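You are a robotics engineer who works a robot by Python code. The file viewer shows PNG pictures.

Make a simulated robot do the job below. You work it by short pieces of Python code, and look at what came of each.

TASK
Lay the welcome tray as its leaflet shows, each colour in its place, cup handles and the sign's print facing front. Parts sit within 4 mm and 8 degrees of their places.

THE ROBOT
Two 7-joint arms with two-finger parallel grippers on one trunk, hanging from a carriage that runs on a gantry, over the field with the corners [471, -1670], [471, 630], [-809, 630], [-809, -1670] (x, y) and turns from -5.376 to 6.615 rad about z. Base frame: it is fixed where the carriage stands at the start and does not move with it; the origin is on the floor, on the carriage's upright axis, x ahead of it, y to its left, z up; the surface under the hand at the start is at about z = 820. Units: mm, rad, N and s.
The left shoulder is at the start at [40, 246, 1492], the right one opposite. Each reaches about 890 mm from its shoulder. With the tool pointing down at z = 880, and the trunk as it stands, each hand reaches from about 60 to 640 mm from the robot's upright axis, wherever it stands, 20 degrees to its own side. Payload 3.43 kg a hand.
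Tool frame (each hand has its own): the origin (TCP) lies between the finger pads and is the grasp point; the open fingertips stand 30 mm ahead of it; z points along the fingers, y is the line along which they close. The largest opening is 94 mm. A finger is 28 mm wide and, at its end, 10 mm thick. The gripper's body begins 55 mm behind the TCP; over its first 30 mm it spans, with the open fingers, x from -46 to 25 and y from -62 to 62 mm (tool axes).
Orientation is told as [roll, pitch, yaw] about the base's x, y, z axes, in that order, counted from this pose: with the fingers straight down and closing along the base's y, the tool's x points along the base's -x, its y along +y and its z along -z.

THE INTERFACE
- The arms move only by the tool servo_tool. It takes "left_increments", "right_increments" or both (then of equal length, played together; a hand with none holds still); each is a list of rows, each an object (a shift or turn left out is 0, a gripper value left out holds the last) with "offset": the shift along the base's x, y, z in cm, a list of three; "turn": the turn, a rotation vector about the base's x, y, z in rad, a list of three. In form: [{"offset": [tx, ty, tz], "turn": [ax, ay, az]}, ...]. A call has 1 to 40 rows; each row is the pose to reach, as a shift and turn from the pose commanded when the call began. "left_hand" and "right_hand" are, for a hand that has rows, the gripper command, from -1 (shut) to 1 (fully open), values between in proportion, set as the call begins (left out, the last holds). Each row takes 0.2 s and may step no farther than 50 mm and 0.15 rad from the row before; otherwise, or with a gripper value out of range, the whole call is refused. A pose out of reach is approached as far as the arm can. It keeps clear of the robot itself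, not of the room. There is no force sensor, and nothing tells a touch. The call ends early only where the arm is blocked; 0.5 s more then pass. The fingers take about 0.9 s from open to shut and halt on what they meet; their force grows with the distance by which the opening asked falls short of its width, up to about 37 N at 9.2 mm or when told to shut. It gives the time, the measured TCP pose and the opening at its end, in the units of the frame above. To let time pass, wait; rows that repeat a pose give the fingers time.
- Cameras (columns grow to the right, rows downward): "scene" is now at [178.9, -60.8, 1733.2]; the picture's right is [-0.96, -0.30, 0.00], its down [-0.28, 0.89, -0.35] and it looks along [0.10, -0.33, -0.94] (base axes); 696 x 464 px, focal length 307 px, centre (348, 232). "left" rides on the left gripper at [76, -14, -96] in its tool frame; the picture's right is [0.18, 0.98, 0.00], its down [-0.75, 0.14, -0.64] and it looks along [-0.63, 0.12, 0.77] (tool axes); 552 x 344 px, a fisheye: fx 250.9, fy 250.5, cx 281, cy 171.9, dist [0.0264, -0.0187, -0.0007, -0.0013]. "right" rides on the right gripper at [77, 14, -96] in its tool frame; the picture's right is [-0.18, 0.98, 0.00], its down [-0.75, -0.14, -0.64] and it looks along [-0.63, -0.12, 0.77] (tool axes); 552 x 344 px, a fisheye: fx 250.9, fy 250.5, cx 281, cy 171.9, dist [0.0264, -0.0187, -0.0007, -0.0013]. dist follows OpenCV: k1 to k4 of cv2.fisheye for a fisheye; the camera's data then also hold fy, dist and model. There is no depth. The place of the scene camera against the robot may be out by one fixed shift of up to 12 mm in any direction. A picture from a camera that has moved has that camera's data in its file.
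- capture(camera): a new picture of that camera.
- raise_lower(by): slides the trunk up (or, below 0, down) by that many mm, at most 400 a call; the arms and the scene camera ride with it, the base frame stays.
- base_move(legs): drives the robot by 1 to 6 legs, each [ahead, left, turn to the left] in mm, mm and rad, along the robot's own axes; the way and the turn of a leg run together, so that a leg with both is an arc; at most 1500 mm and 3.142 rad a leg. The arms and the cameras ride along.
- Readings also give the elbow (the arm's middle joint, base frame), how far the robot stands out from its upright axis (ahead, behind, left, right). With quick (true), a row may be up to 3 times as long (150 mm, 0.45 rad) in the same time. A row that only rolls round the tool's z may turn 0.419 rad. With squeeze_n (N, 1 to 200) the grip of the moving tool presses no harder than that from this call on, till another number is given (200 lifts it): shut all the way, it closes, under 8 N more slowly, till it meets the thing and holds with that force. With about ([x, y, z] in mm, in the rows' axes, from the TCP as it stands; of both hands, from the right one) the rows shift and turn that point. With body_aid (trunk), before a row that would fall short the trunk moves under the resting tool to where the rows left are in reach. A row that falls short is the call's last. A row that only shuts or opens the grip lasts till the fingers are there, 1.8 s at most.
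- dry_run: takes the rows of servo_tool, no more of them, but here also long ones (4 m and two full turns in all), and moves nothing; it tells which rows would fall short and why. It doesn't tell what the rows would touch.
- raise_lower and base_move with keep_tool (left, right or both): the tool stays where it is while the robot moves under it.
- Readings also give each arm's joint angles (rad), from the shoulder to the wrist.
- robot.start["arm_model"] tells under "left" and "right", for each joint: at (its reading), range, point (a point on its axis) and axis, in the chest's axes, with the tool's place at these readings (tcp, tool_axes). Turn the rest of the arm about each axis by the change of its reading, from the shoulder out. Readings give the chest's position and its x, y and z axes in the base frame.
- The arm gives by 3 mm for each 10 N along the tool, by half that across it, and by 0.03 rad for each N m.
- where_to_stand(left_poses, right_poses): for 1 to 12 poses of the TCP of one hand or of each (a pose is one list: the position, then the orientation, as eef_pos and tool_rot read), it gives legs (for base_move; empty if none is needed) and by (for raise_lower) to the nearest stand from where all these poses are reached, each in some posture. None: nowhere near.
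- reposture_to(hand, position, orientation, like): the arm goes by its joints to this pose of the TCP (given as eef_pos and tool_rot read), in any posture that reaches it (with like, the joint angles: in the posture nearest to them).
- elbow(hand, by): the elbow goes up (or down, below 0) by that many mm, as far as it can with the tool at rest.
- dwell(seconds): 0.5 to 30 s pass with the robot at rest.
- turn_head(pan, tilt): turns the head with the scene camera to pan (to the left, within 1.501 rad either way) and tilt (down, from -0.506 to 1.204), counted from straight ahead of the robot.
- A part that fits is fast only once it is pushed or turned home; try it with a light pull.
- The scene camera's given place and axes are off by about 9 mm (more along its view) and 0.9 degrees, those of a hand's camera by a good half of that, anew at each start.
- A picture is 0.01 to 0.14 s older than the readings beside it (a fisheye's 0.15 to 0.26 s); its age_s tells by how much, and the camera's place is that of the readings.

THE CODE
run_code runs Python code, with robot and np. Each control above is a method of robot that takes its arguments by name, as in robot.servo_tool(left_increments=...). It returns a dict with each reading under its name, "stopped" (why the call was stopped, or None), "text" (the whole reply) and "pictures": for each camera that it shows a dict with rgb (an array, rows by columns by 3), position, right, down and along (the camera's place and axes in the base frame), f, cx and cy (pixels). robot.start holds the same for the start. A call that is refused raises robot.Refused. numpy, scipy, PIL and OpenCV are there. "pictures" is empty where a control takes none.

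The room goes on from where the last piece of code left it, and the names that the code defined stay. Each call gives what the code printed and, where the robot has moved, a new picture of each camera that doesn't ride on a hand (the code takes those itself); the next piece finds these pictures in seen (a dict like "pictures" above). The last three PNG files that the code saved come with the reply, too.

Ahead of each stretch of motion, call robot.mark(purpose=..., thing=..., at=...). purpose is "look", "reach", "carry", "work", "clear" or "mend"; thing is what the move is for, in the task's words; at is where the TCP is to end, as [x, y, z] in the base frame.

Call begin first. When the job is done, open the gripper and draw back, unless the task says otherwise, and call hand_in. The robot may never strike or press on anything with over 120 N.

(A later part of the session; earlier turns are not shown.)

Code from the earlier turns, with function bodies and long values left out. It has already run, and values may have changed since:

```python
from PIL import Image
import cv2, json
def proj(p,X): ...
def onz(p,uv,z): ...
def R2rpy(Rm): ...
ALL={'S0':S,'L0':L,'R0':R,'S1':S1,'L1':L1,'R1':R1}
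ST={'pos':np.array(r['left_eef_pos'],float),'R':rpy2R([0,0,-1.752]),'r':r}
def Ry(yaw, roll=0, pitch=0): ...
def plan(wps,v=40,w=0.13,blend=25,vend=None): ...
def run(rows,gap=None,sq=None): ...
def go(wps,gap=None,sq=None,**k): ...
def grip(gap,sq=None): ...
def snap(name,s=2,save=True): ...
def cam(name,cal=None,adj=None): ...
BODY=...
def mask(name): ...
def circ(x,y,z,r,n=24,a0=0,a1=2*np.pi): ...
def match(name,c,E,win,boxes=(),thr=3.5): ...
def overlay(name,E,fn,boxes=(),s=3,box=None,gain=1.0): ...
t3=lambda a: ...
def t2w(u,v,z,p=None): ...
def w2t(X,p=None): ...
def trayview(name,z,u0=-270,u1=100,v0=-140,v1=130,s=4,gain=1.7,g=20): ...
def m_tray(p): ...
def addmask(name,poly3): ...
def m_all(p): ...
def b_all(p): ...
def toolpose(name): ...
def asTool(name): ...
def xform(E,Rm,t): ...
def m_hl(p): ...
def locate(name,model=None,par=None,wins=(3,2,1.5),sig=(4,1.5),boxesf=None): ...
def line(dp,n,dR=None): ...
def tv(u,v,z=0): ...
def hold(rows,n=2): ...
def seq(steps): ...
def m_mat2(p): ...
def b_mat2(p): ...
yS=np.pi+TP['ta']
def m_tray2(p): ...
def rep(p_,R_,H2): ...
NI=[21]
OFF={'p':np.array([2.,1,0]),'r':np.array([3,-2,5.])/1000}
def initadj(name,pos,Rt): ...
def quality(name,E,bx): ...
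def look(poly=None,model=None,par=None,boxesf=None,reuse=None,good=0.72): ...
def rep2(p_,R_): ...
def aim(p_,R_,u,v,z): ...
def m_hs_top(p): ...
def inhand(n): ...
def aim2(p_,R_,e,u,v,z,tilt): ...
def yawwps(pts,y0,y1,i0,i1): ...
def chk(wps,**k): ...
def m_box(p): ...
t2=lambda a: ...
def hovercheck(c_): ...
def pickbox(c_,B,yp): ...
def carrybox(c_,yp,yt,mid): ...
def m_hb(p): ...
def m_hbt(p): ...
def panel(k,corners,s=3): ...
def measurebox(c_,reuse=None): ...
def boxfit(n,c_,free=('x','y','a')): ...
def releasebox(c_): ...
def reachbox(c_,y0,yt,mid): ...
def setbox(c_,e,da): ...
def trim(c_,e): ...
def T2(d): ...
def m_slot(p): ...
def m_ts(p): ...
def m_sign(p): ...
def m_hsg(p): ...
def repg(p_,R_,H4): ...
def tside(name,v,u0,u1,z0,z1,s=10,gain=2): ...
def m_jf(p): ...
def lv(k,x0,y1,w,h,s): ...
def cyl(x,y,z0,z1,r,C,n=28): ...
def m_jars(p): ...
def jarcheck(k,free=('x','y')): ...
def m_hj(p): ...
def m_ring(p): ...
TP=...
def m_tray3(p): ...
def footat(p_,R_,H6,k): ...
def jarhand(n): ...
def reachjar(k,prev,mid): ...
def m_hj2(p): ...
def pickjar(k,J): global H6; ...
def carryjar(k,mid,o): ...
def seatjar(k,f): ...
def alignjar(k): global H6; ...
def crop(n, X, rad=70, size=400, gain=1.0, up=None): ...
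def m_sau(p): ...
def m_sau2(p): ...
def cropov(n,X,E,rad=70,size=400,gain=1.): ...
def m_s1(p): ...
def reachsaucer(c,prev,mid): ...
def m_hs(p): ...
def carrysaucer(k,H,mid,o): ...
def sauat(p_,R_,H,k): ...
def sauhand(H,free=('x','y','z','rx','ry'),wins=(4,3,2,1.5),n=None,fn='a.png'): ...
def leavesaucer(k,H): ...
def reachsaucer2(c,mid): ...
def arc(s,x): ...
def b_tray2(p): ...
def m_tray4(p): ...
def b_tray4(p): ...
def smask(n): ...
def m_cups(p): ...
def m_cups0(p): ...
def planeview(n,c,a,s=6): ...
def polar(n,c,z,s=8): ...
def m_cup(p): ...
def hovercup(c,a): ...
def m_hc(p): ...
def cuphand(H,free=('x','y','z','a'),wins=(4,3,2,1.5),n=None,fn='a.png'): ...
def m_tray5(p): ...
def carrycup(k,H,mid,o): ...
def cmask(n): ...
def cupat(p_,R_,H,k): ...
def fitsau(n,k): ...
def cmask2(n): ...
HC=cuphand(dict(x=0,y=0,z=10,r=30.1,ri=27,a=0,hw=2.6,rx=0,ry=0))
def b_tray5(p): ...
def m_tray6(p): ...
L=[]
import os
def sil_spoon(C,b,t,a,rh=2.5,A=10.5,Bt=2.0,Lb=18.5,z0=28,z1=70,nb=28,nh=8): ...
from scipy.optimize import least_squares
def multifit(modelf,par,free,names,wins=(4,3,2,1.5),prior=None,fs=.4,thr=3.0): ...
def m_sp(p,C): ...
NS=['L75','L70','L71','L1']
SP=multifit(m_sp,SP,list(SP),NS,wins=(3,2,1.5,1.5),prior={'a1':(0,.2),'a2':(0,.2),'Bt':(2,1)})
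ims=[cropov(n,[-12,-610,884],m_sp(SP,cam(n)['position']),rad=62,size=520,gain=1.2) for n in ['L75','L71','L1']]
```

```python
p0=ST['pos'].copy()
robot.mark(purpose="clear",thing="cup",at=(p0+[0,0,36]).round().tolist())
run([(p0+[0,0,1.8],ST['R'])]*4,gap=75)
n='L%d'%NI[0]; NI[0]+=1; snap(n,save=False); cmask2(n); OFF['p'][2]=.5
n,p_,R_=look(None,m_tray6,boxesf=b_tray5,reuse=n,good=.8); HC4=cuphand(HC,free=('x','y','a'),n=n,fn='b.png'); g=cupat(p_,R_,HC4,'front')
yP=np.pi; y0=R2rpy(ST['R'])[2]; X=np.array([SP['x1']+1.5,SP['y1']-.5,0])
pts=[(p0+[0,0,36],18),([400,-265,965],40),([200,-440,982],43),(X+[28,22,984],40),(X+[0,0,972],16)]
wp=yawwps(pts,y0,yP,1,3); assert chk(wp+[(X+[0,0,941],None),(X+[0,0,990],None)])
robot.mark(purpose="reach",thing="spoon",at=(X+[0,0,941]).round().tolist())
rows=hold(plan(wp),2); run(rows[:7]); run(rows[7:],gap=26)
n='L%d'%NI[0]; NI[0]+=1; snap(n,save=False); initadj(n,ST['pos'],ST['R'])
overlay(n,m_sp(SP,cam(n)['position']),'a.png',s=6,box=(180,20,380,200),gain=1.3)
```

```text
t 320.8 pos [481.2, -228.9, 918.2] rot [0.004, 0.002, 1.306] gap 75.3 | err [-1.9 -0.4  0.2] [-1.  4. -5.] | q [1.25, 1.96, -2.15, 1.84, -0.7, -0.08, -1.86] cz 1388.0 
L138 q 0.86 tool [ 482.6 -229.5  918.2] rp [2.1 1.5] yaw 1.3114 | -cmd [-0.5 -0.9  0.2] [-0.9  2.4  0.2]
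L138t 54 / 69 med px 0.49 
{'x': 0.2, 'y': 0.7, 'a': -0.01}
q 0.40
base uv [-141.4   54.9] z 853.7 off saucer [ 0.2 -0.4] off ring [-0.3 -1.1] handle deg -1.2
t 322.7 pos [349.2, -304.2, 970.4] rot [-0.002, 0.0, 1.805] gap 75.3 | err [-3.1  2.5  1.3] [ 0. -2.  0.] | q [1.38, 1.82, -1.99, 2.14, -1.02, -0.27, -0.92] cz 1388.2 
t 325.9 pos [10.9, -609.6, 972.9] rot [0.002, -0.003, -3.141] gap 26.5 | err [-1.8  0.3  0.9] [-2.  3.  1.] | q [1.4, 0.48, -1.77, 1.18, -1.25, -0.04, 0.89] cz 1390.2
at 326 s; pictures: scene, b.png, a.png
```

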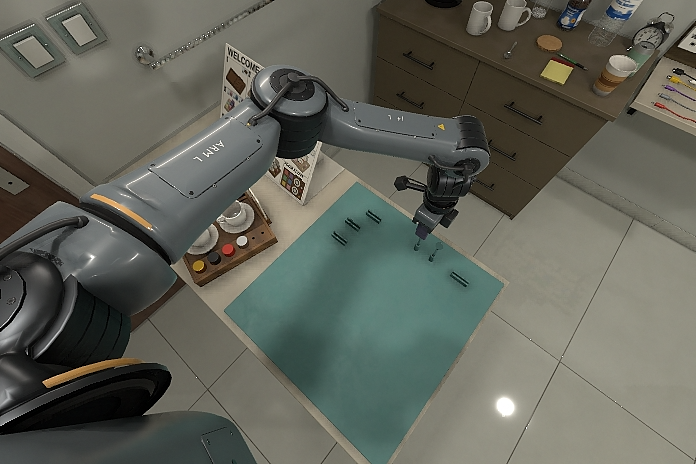

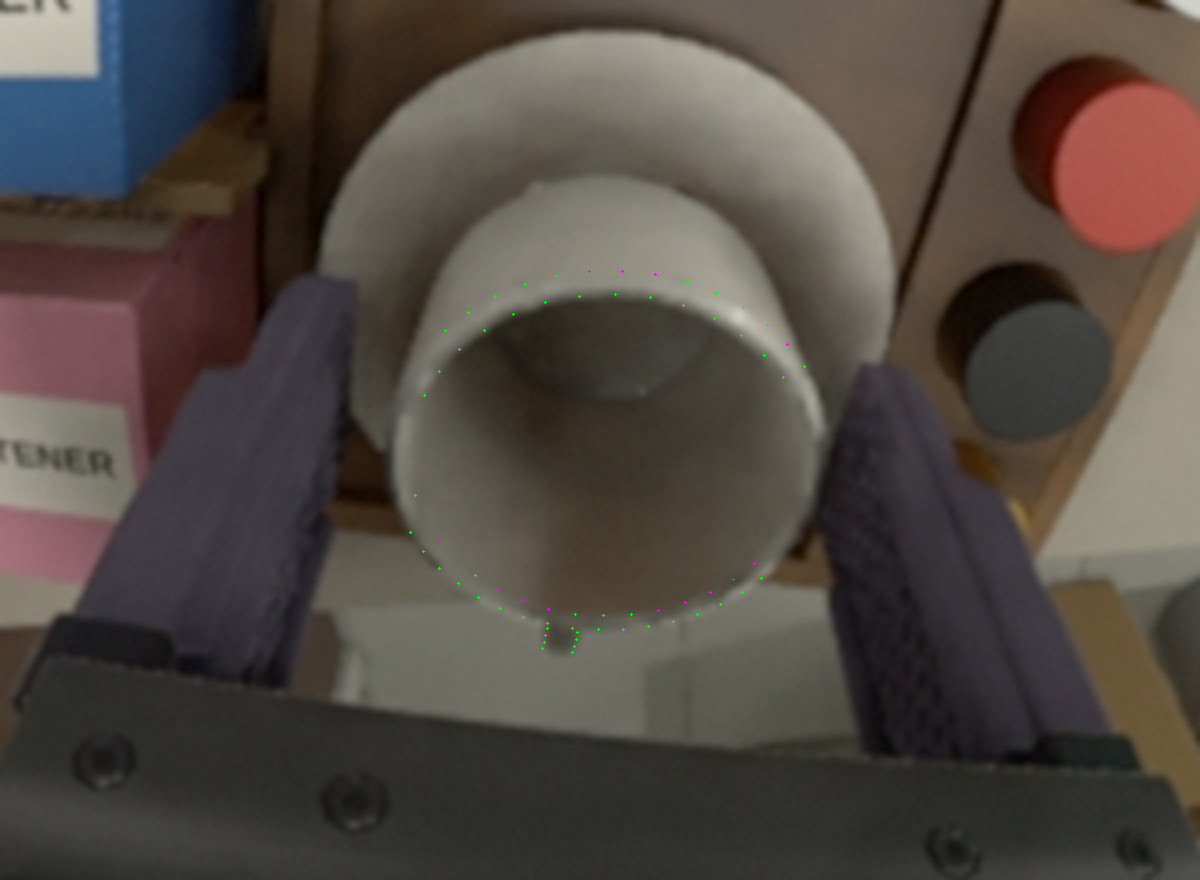

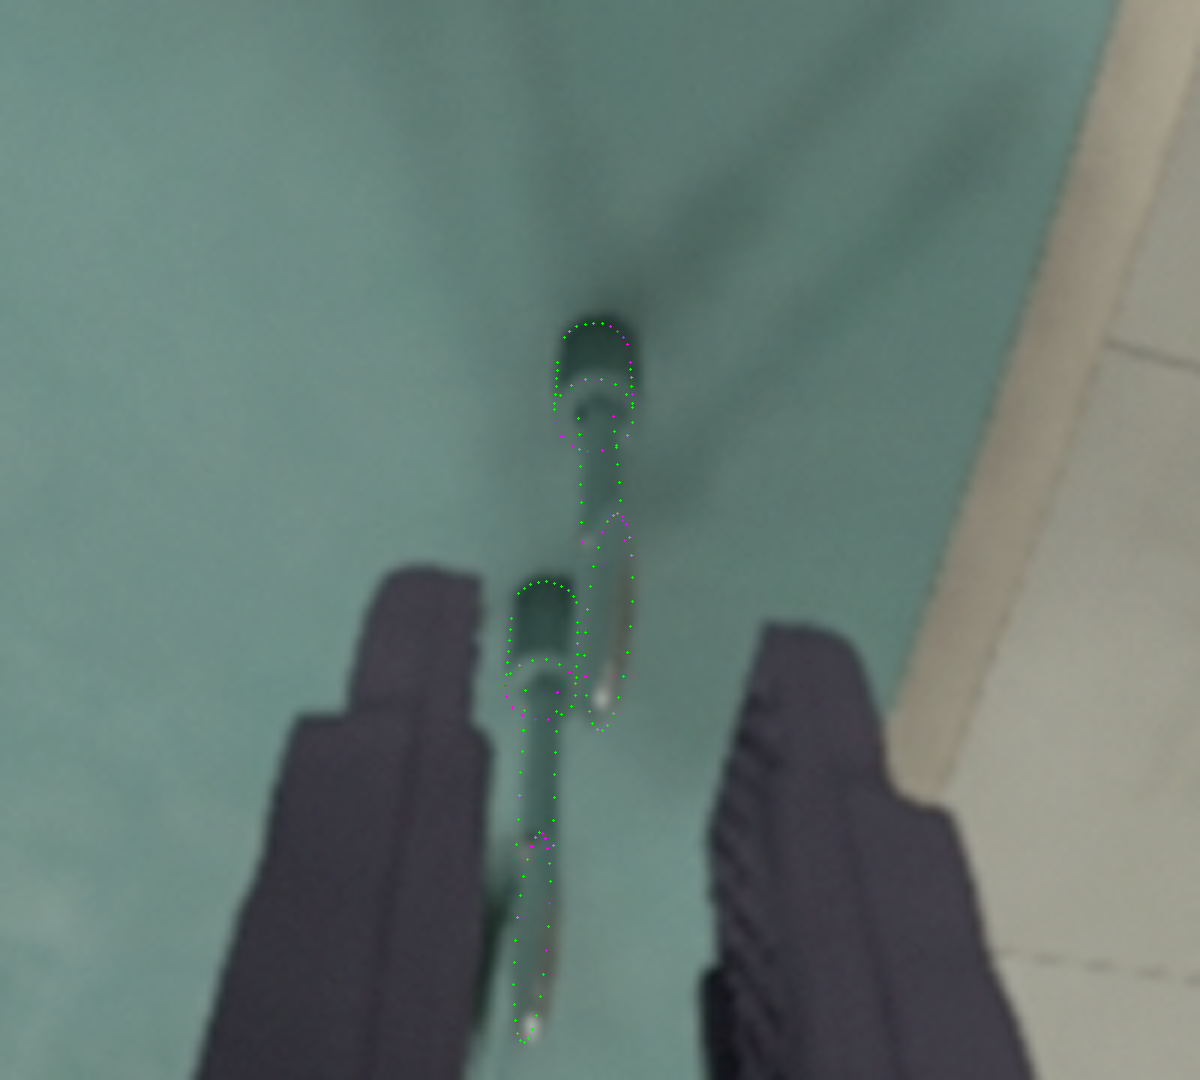

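```python
n='L139'
SQ=multifit(m_sp,SP,['x1','y1','x2','y2','ly1','ly2','lx1','lx2','a1','a2','Bt','rh'],[n],wins=(2.5,2,1.5,1.2),prior={'lx1':(-1.8,1),'lx2':(-1.3,1),'a1':(0,.1),'a2':(0,.1),'Bt':(2,.5),'rh':(2.5,.3)},thr=2.0)
def enh(n,box,s,lo=None,hi=None):
    u0,v0,u1,v1=box; a=ALL[n]['rgb'][v0:v1,u0:u1].astype(float); lo=np.percentile(a,1,axis=(0,1)); hi=np.percentile(a,99.5,axis=(0,1))
    return cv2.resize(np.clip((a-lo)/(hi-lo)*255,0,255).astype(np.uint8),None,fx=s,fy=s,interpolation=cv2.INTER_CUBIC)
def draw(im,n,E,box,s,col=(255,0,0)):
    for u,v in (proj(cam(n),E[:,:3])-box[:2]+.5)*s-.5: cv2.circle(im,(int(round(u)),int(round(v))),1,col,-1)
    return im
box=(250,60,305,200)
Image.fromarray(np.hstack([enh(n,box,8),draw(enh(n,box,8),n,m_sp(SQ,cam(n)['position']),np.array(box),8)])).save('a.png'); print(ST['pos'])
```

```text
L139 q 0.52; {'x1': 12.5, 'y1': -609.1, 'x2': -37.34, 'y2': -609.28, 'ly1': -2.86, 'ly2': -1.93, 'lx1': -1.74, 'lx2': -1.49, 'a1': 0.04, 'a2': -0.04, 'Bt': 2.08, 'rh': 2.64}
[  12.7 -609.9  972. ]
at 326 s; pictures: a.png
```

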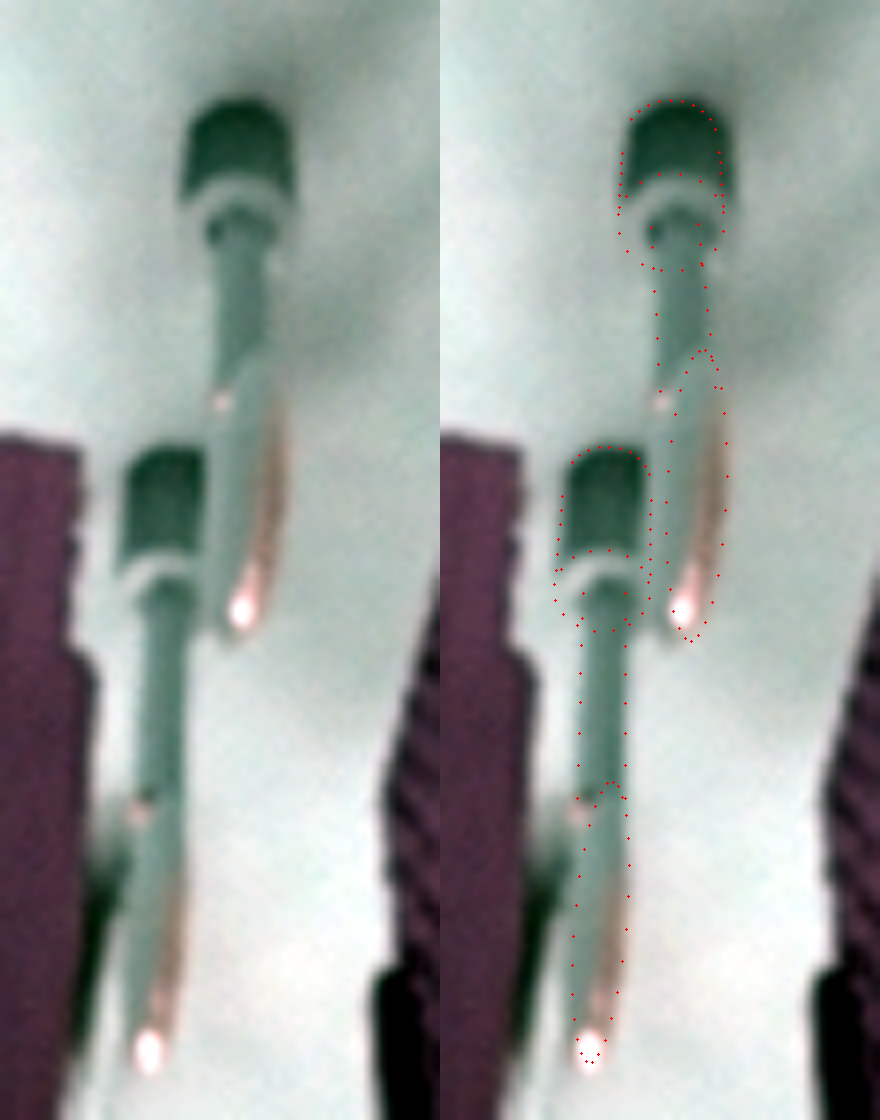

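```python
go([([SQ['x1']-1.0,SQ['y1']-.4,941],None,14)])
grip(0,sq=25)
n='L%d'%NI[0]; NI[0]+=1; snap(n,save=False); initadj(n,ST['pos'],ST['R'])
box=(245,60,315,170)
Image.fromarray(np.hstack([enh(n,box,9),draw(enh(n,box,9),n,m_sp(SQ,cam(n)['position']),np.array(box),9)])).save('a.png')
```

```text
t 327.2 pos [8.7, -609.0, 940.6] rot [0.002, -0.003, -3.141] gap 26.5 | err [-2.8  0.5 -0.4] [-2.  3.  1.] | q [1.35, 0.45, -1.78, 1.11, -1.2, -0.04, 0.86] cz 1390.2 
t 329.0 pos [8.8, -609.0, 940.4] rot [0.002, -0.003, -3.141] gap 4.7 | err [-2.7  0.5 -0.6] [-2.  3.  1.] | q [1.35, 0.45, -1.78, 1.11, -1.2, -0.04, 0.86] cz 1390.2
at 329 s; pictures: scene, a.png
```

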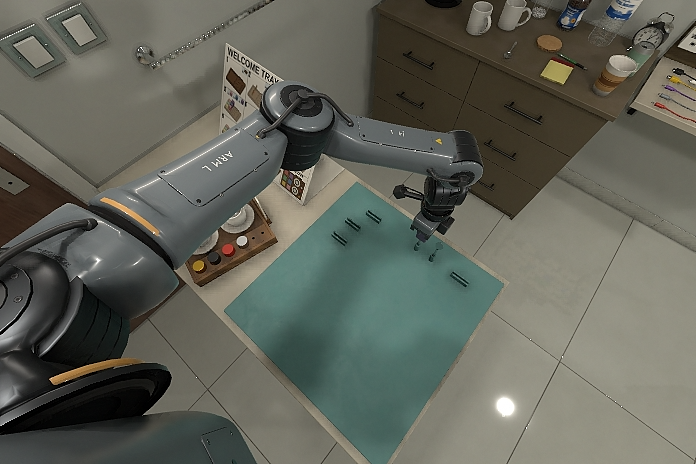

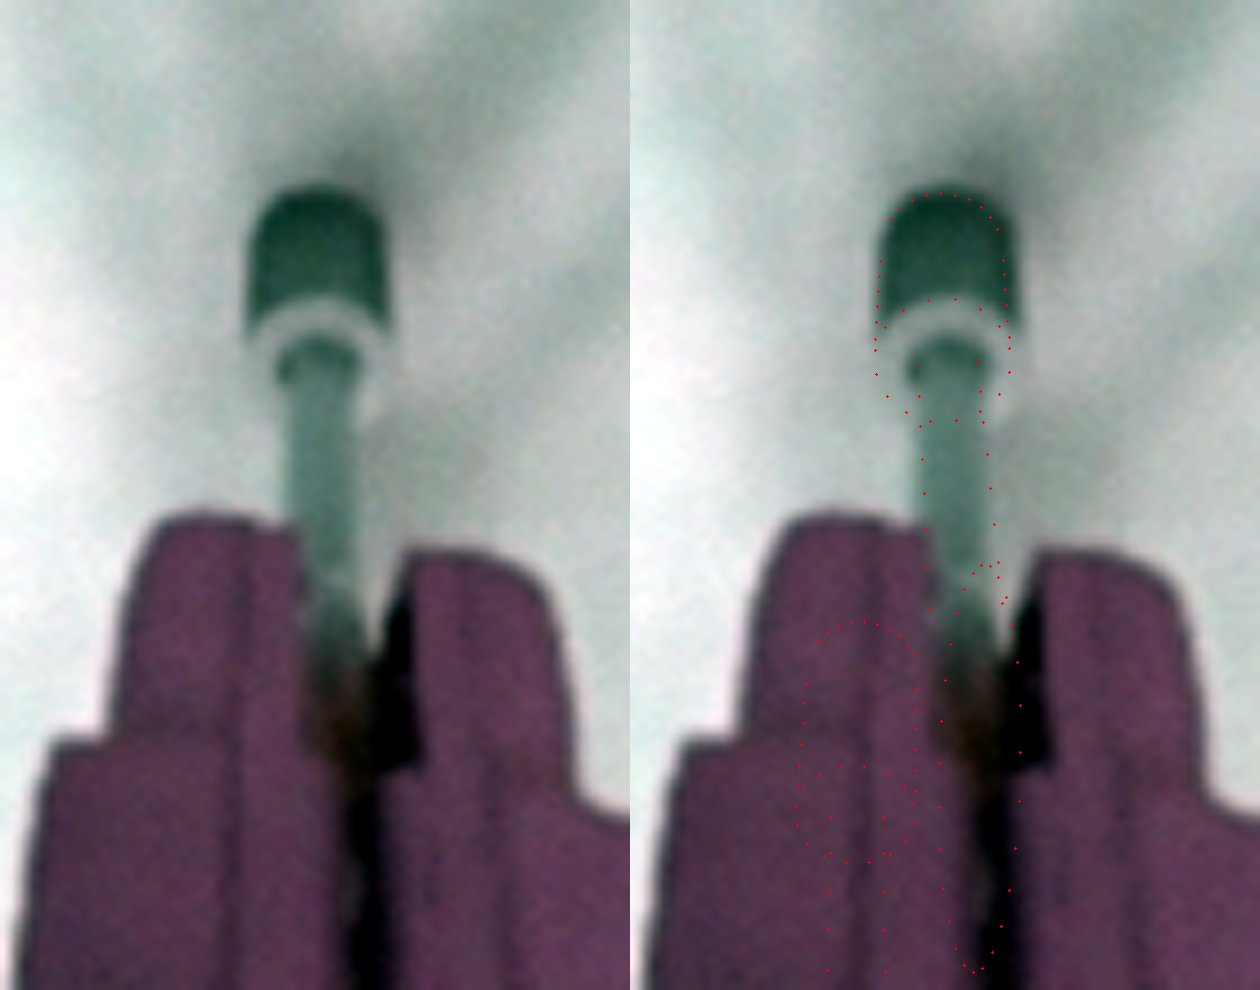

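```python
SH={'back':(TP['uh']-.1,TP['vs1']),'front':(TP['uh']-.1,TP['vs2'])}
def carryspoon(k,o,foot):
    robot.mark(purpose="carry",thing="spoon",at=t2w(*SH[k],943).round().tolist())
    p0=ST['pos'].copy(); tg=t2w(*SH[k],0)-o*[1,1,0]-Ry(yS)@[foot[0],foot[1],0]
    pts=[(p0+[0,0,40],13),(p0+[35,45,58],30),(tg+tv(-110,-20,1000),42),(tg+tv(-6,-1,996),30),(tg+[0,0,975],14)]
    wp=yawwps(pts,yP,yS,1,2); assert chk(wp+[(tg+[0,0,940],None)]); run(hold(plan(wp),2)); OFF['p']=o.copy(); OFF['r']=np.zeros(3)
carryspoon('back',np.array([-.8,-1.,0]),(1.5,0.3))
n='L%d'%NI[0]; NI[0]+=1; snap(n,save=False)
box=(245,55,315,150); Image.fromarray(enh(n,box,10)).save('a.png'); overlay(n,None,'b.png',s=2.5,gain=1.2)
```

```text
t 333.7 pos [364.3, -352.5, 975.8] rot [0.007, -0.001, 2.893] gap 4.9 | err [-2.6  0.7  0.8] [-7.  3.  0.] | q [1.31, 1.73, -1.85, 2.02, -1.05, -0.18, 0.16] cz 1385.9
at 334 s; pictures: scene, a.png, b.png
```

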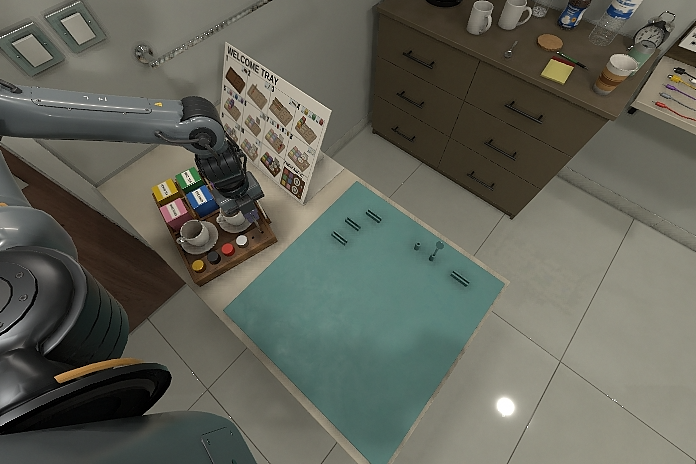

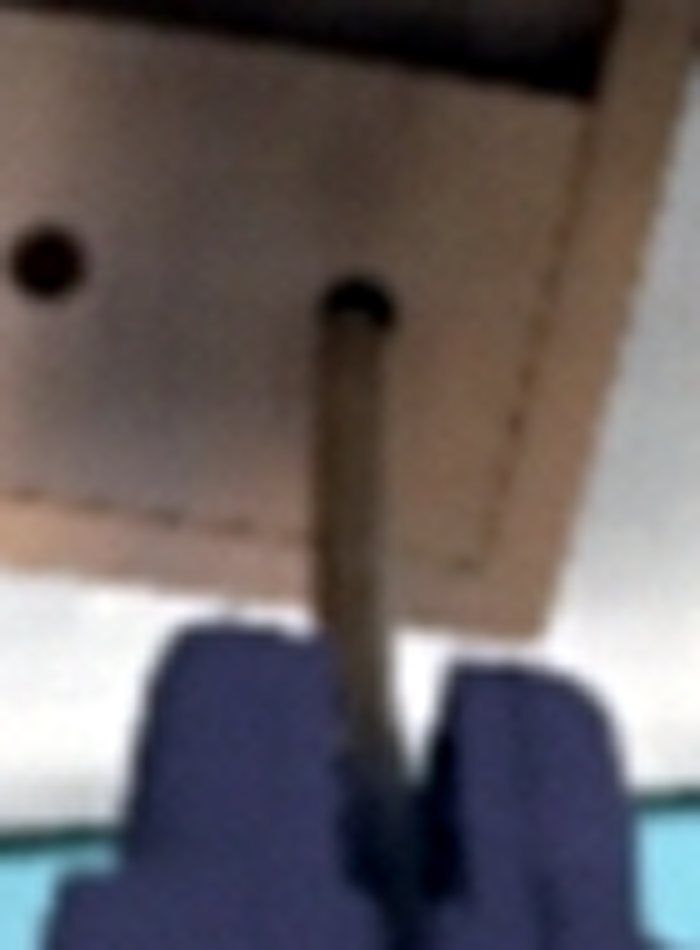

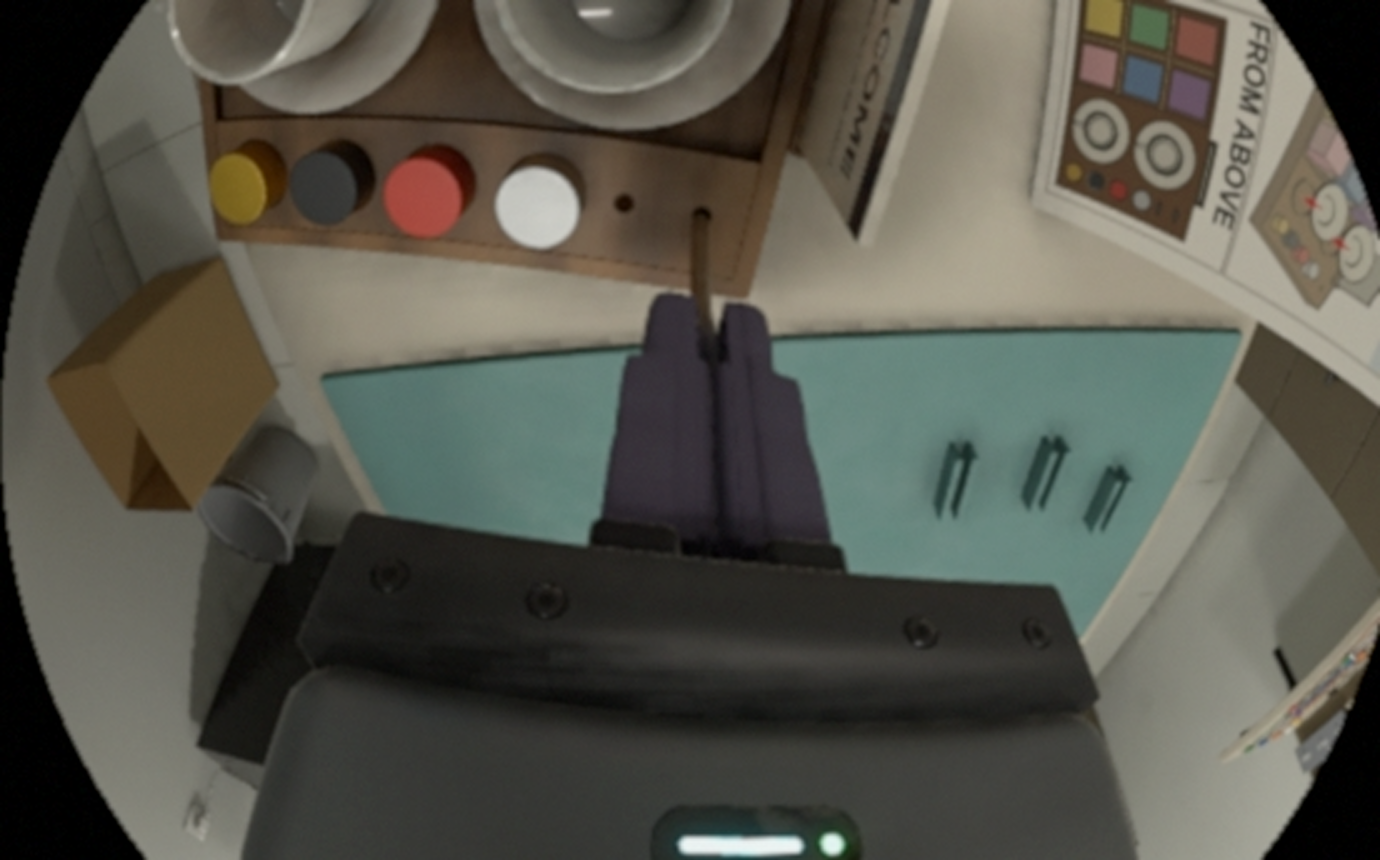

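```python
def pmask(n):
    m=np.zeros((344,552),np.uint8); cv2.circle(m,(276,172),268,1,-1); cv2.fillPoly(m,[BODY],0)
    cv2.fillPoly(m,[(np.array([[684,212],[716,212],[722,295],[775,300],[850,570],[585,550],[640,288],[684,288]])/2.5).astype(np.int32)],0)
    m[:3]=0; ALL[n]['mask']=m
def b_tray6(p): return b_tray5(p)+[(*t2w(-141.3,55,0,p)[:2],p['ta'],60,60,855,908)]
pmask('L141'); n,p_,R_=look(None,m_tray6,boxesf=b_tray6,reuse='L141',good=.75)
def spoonend(n,p_,R_,top_uv,k,zc=112.2,r=2.55):
    ct=cam('LT',None,np.zeros(6)); D=np.linalg.norm(ct['position']-[0,0,zc]); uv=np.array(top_uv)+[0,r/D*251]
    F=onz(ct,uv,zc); W=p_+R_@F; t=w2t(W[None])[0]
    print('end in tool',F.round(1),'uv',t[:2].round(1),'z low %.1f'%(W[2]-r),'off',(t[:2]-SH[k]).round(2)); return F,np.r_[t[:2],W[2]-r]
F,g=spoonend(n,p_,R_,(280.0,85.75),'back')
box=(265,72,297,112); im=enh(n,box,20); im2=im.copy()
draw(im2,n,circ(*t2w(*SH['back'],851.7),3.27,24),np.array(box),20,(0,255,0))
W=p_+R_@F; C=cam(n)['position']; draw(im2,n,sil_spoon(C,W,p_+R_@[0.5,0.2,7],R_[:,0],2.55,z0=0,z1=40,nh=12)[28:],np.array(box),20)
Image.fromarray(np.hstack([im,im2])).save('a.png'); overlay(n,m_tray6(TP),'b.png',b_tray6(TP),s=3,box=(60,0,400,140),gain=1.3)
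```

```text
L141 q 0.85 tool [ 368.8 -354.   976.3] rp [ 2. -1.] yaw 2.8966 | -cmd [ 1.9 -0.8  1.3] [-1.7  1.5  4. ]
end in tool [  1.1   0.4 112.2] uv [-219.2  -94.1] z low 861.5 off [2.  0.6]
at 334 s; pictures: a.png, b.png
```

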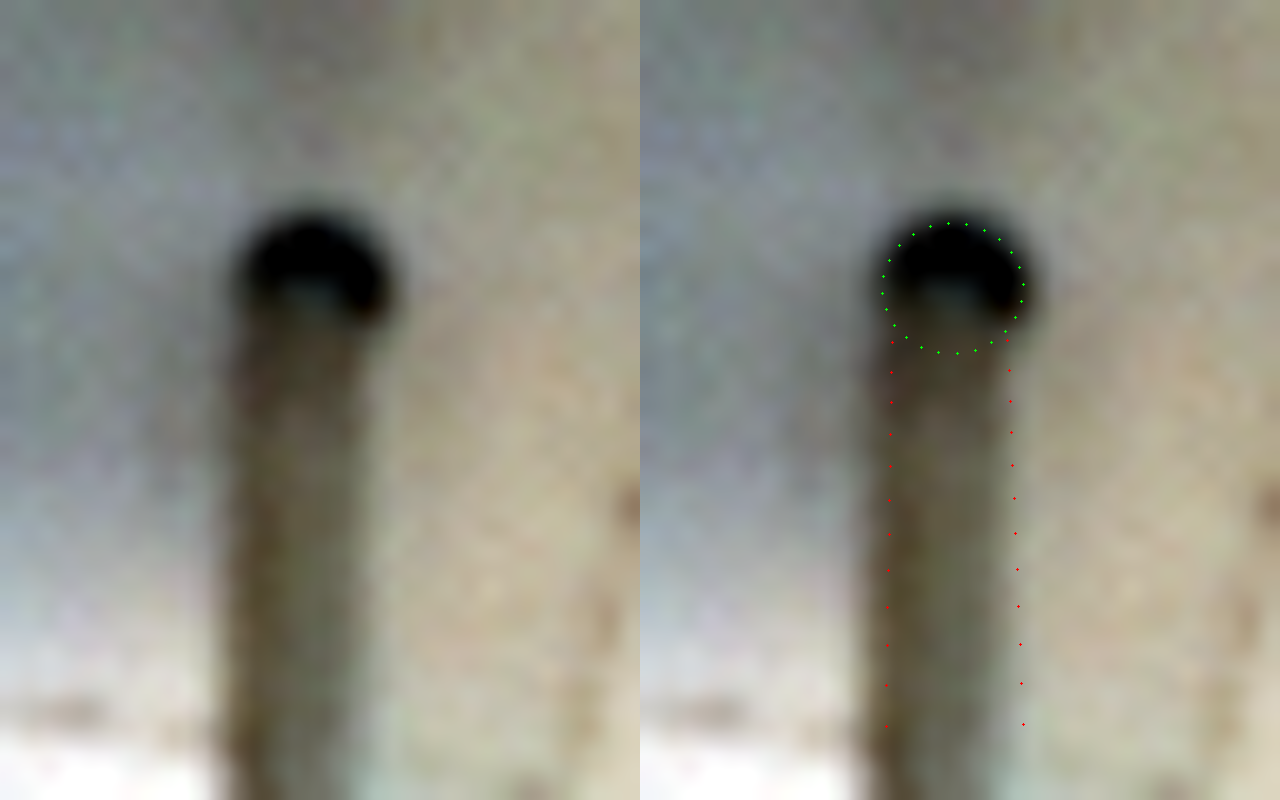

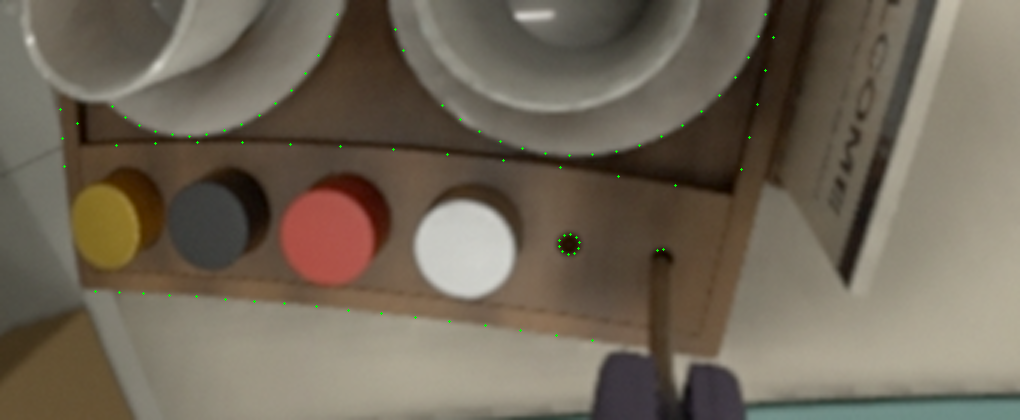

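```python
F,g=spoonend(n,p_,R_,(279.6,85.3),'back')
run(hold(seq([(tv(-(g[0]-SH['back'][0])*.9,-(g[1]-SH['back'][1])*.9,853.6-g[2]),3)]),2))
def spoonlook(k,uv):
    n='L%d'%NI[0]; NI[0]+=1; snap(n,save=False); pmask(n)
    n,p_,R_=look(None,m_tray6,boxesf=b_tray6,reuse=n,good=.75); F,g=spoonend(n,p_,R_,uv,k)
    box=(265,72,297,112); im=enh(n,box,20); im2=im.copy()
    draw(im2,n,circ(*t2w(*SH[k],851.7),3.27,24),np.array(box),20,(0,255,0))
    draw(im2,n,sil_spoon(cam(n)['position'],p_+R_@F,p_+R_@[0.5,0.2,7],R_[:,0],2.55,z0=0,z1=40,nh=12)[28:],np.array(box),20)
    Image.fromarray(np.hstack([im,im2])).save('a.png'); return n,g
n,g=spoonlook('back',(279.6,85.3))
```

```text
end in tool [  1.4  -0.1 112.2] uv [-218.8  -93.7] z low 861.5 off [2.3 1. ]
t 334.7 pos [361.9, -353.3, 968.3] rot [0.007, 0.0, 2.893] gap 4.9 | err [-2.8  0.3  1.2] [-7.  2.  0.] | q [1.3, 1.71, -1.86, 2.01, -1.03, -0.19, 0.17] cz 1386.0 
L142 q 0.83 tool [ 365.9 -354.2  968.7] rp [4.3 0.1] yaw 2.8961 | -cmd [ 1.3 -0.6  1.7] [-4.2  1.   3.5]
end in tool [  1.4  -0.1 112.2] uv [-221.4  -94.9] z low 854.0 off [-0.3 -0.1]
at 335 s; pictures: scene, a.png
```

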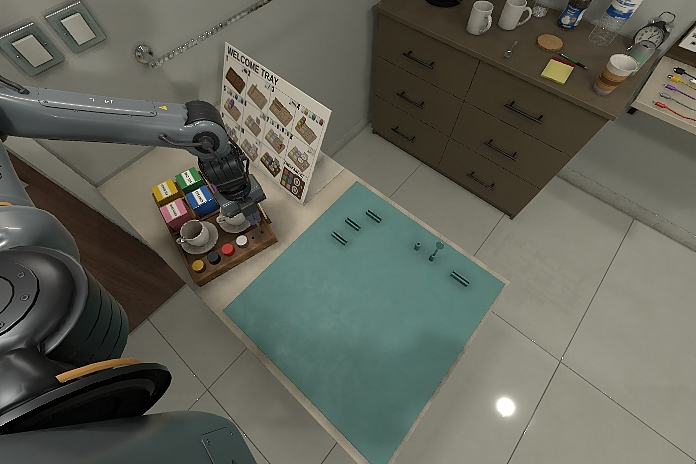

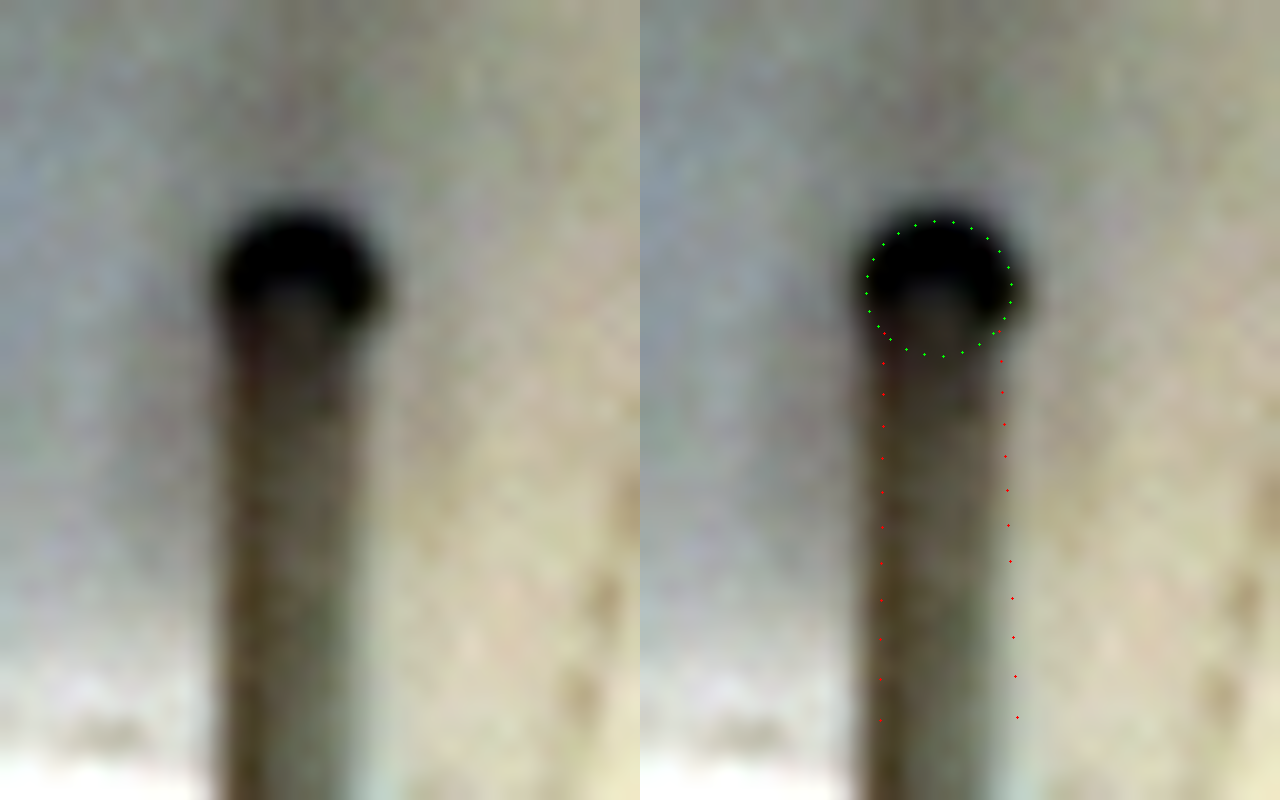

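```python
robot.mark(purpose="work",thing="spoon",at=t2w(*SH['back'],943).round().tolist())
run(hold(seq([(tv(.2,.1,-7),3)]),2))
n,g=spoonlook('back',(279.6,85.3))
```

```text
t 335.8 pos [362.6, -353.3, 959.8] rot [0.007, 0.0, 2.893] gap 4.9 | err [-2.3  0.3 -0.3] [-7.  2.  0.] | q [1.28, 1.7, -1.88, 2.0, -1.0, -0.2, 0.16] cz 1385.9 
L143 q 0.85 tool [ 366.3 -353.4  960.7] rp [ 4.3 -0.8] yaw 2.8967 | -cmd [1.4 0.1 0.6] [-4.   1.8  4.1]
end in tool [  1.4  -0.1 112.2] uv [-221.4  -94. ] z low 845.9 off [-0.2  0.7]
at 336 s; pictures: scene, a.png
```

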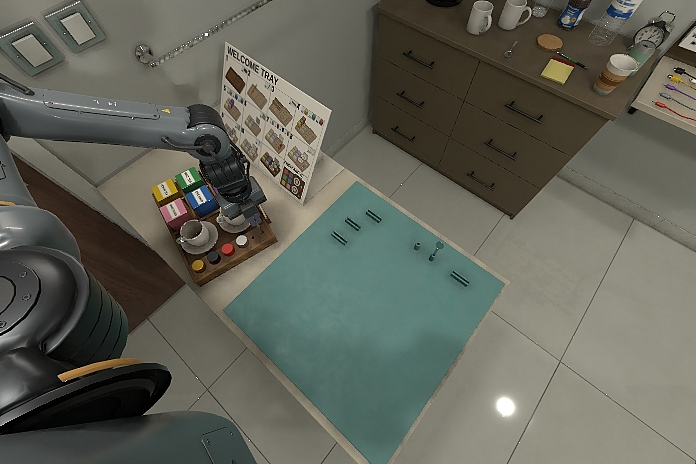

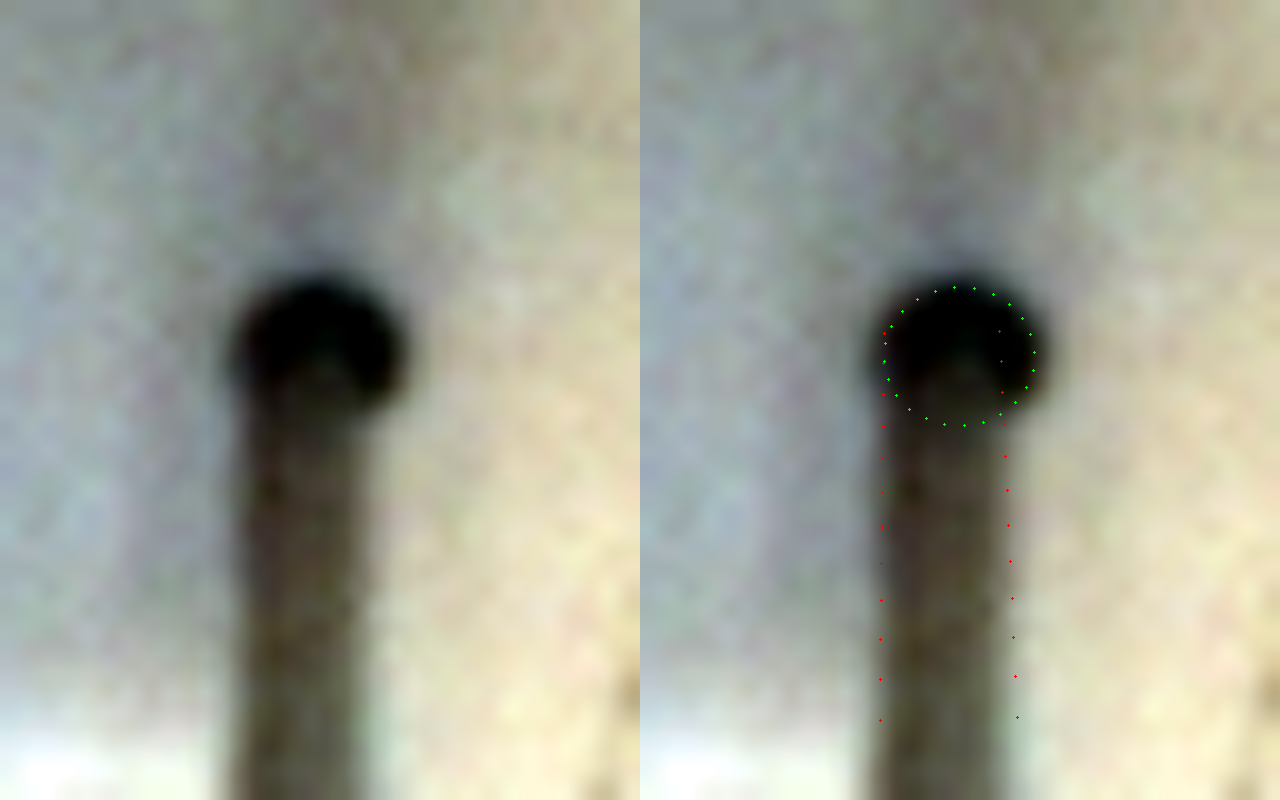

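```python
run(hold(seq([(tv(.3,-.5,-14),3),([0,0,-5.5],2)]),2))
n,g=spoonlook('back',(279.6,85.3))
```

```text
t 337.3 pos [364.1, -353.0, 941.4] rot [0.007, 0.0, 2.893] gap 4.9 | err [-1.   1.1  0.8] [-7.  2.  0.] | q [1.25, 1.66, -1.9, 1.96, -0.94, -0.2, 0.15] cz 1386.0 
L144 q 0.82 tool [ 366.7 -354.8  942.7] rp [4.6 0.6] yaw 2.8961 | -cmd [ 1.6 -0.7  2.1] [-4.6  0.6  3.5]
end in tool [  1.4  -0.1 112.2] uv [-220.5  -95.3] z low 827.9 off [ 0.7 -0.6]
at 337 s; pictures: scene, a.png
```

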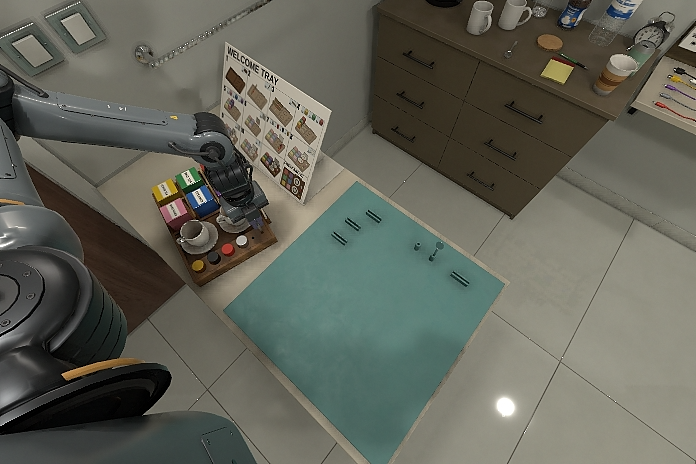

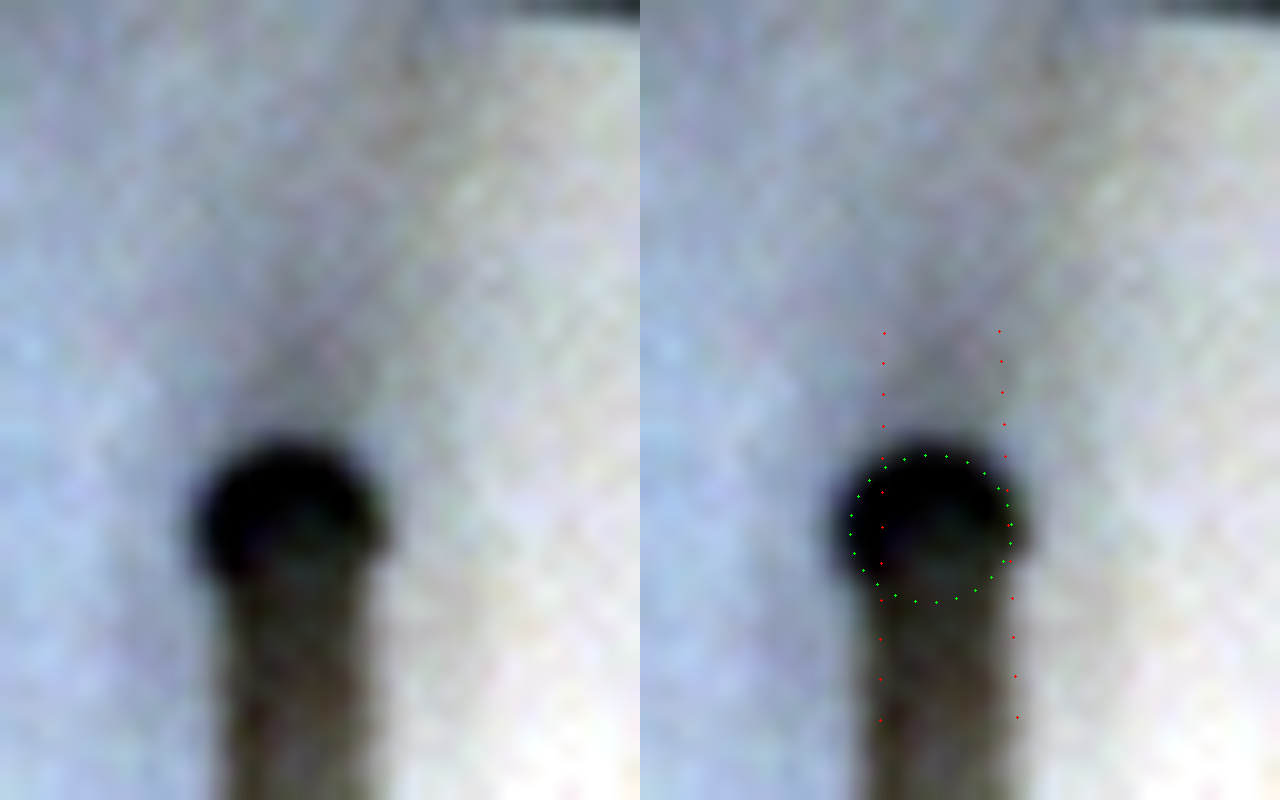

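```python
run(hold(seq([([0,0,-2],1)]),2))
n,g=spoonlook('back',(279.6,85.3))
```

```text
t 338.0 pos [363.7, -354.7, 942.4] rot [0.007, 0.0, 2.893] gap 4.9 | err [-1.4 -0.6  3.8] [-7.  2.  0.] | q [1.25, 1.66, -1.9, 1.96, -0.94, -0.2, 0.15] cz 1386.0 
L145 q 0.84 tool [ 367.4 -355.5  942.4] rp [5.  0.7] yaw 2.8967 | -cmd [ 2.4 -1.4  3.9] [-5.   0.5  4.1]
end in tool [  1.4  -0.1 112.2] uv [-219.6  -95.9] z low 827.7 off [ 1.6 -1.1]
at 338 s; pictures: scene, a.png
```

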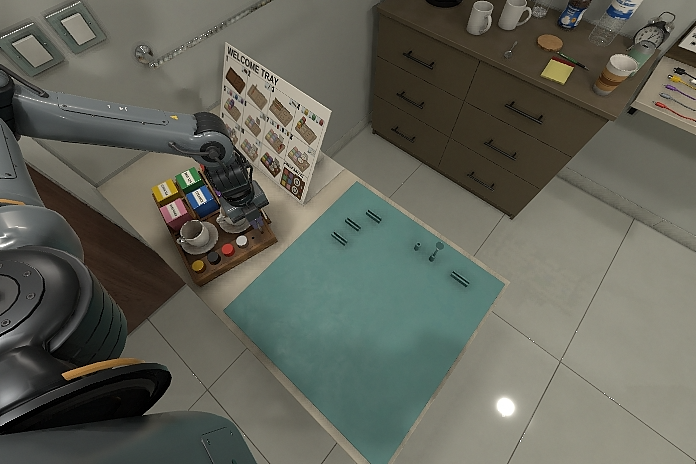

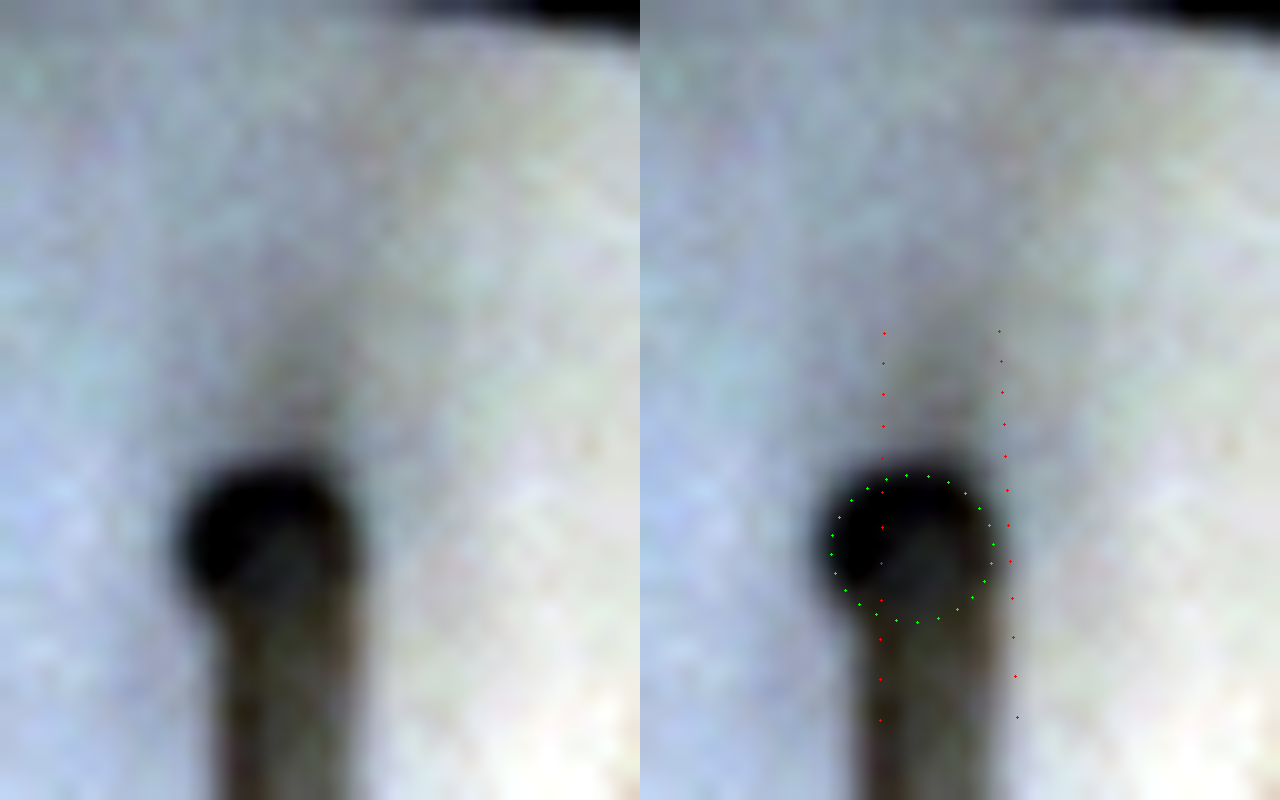

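```python
def leavespoon():
    p0=ST['pos'].copy(); robot.mark(purpose="clear",thing="spoon",at=(p0+[0,0,40]).round().tolist())
    run([(p0+[0,0,2.6],ST['R'])]*4,gap=20)
    n='L%d'%NI[0]; NI[0]+=1; snap(n,save=False); Image.fromarray(enh(n,(245,70,315,190),8)).save('b.png')
leavespoon()
p0=ST['pos'].copy(); X=np.array([SQ['x2']-.5,SQ['y2']-.4,0])
pts=[(p0+[0,0,36],14),([300,-410,984],40),(X+[40,24,984],43),(X+[0,0,972],16)]
wp=yawwps(pts,yS,yP,1,2); assert chk(wp+[(X+[0,0,941],None),(X+[0,0,990],None)])
robot.mark(purpose="reach",thing="spoon",at=(X+[0,0,941]).round().tolist())
run(hold(plan(wp),2))
n='L%d'%NI[0]; NI[0]+=1; snap(n,save=False); initadj(n,ST['pos'],ST['R'])
def m_sp2(p,C): 
    E=m_sp(p,C); n1=len(cyl(p['x1'],p['y1'],825.7,p['zt'],p['rt'],C,16))+44; return E[n1:]
SQ2=multifit(m_sp2,dict(SQ,Bt=2.9,ly2=-1.5),['x2','y2','ly2','a2'],[n],wins=(3,2,1.5,1.2),prior={'a2':(0,.1)},thr=2.0)
box=(250,60,305,160)
Image.fromarray(np.hstack([enh(n,box,9),draw(enh(n,box,9),n,m_sp2(SQ2,cam(n)['position']),np.array(box),9)])).save('a.png'); print(ST['pos'])
```

```text
t 338.9 pos [362.3, -354.7, 941.5] rot [0.007, 0.0, 2.893] gap 20.3 | err [-2.8 -0.6  0.3] [-7.  2.  0.] | q [1.25, 1.66, -1.91, 1.96, -0.94, -0.21, 0.15] cz 1385.9 
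t 343.0 pos [-40.2, -609.9, 971.8] rot [0.003, 0.002, 3.139] gap 20.3 | err [-2.4 -0.2 -0.2] [-3. -2. -3.] | q [1.4, 0.34, -1.78, 1.09, -1.26, -0.02, 0.94] cz 1388.8 
L147 q 0.50; {'x2': -37.72, 'y2': -609.79, 'ly2': -0.81, 'a2': 0.0}
[ -37.8 -609.7  972. ]
at 343 s; pictures: scene, b.png, a.png
```

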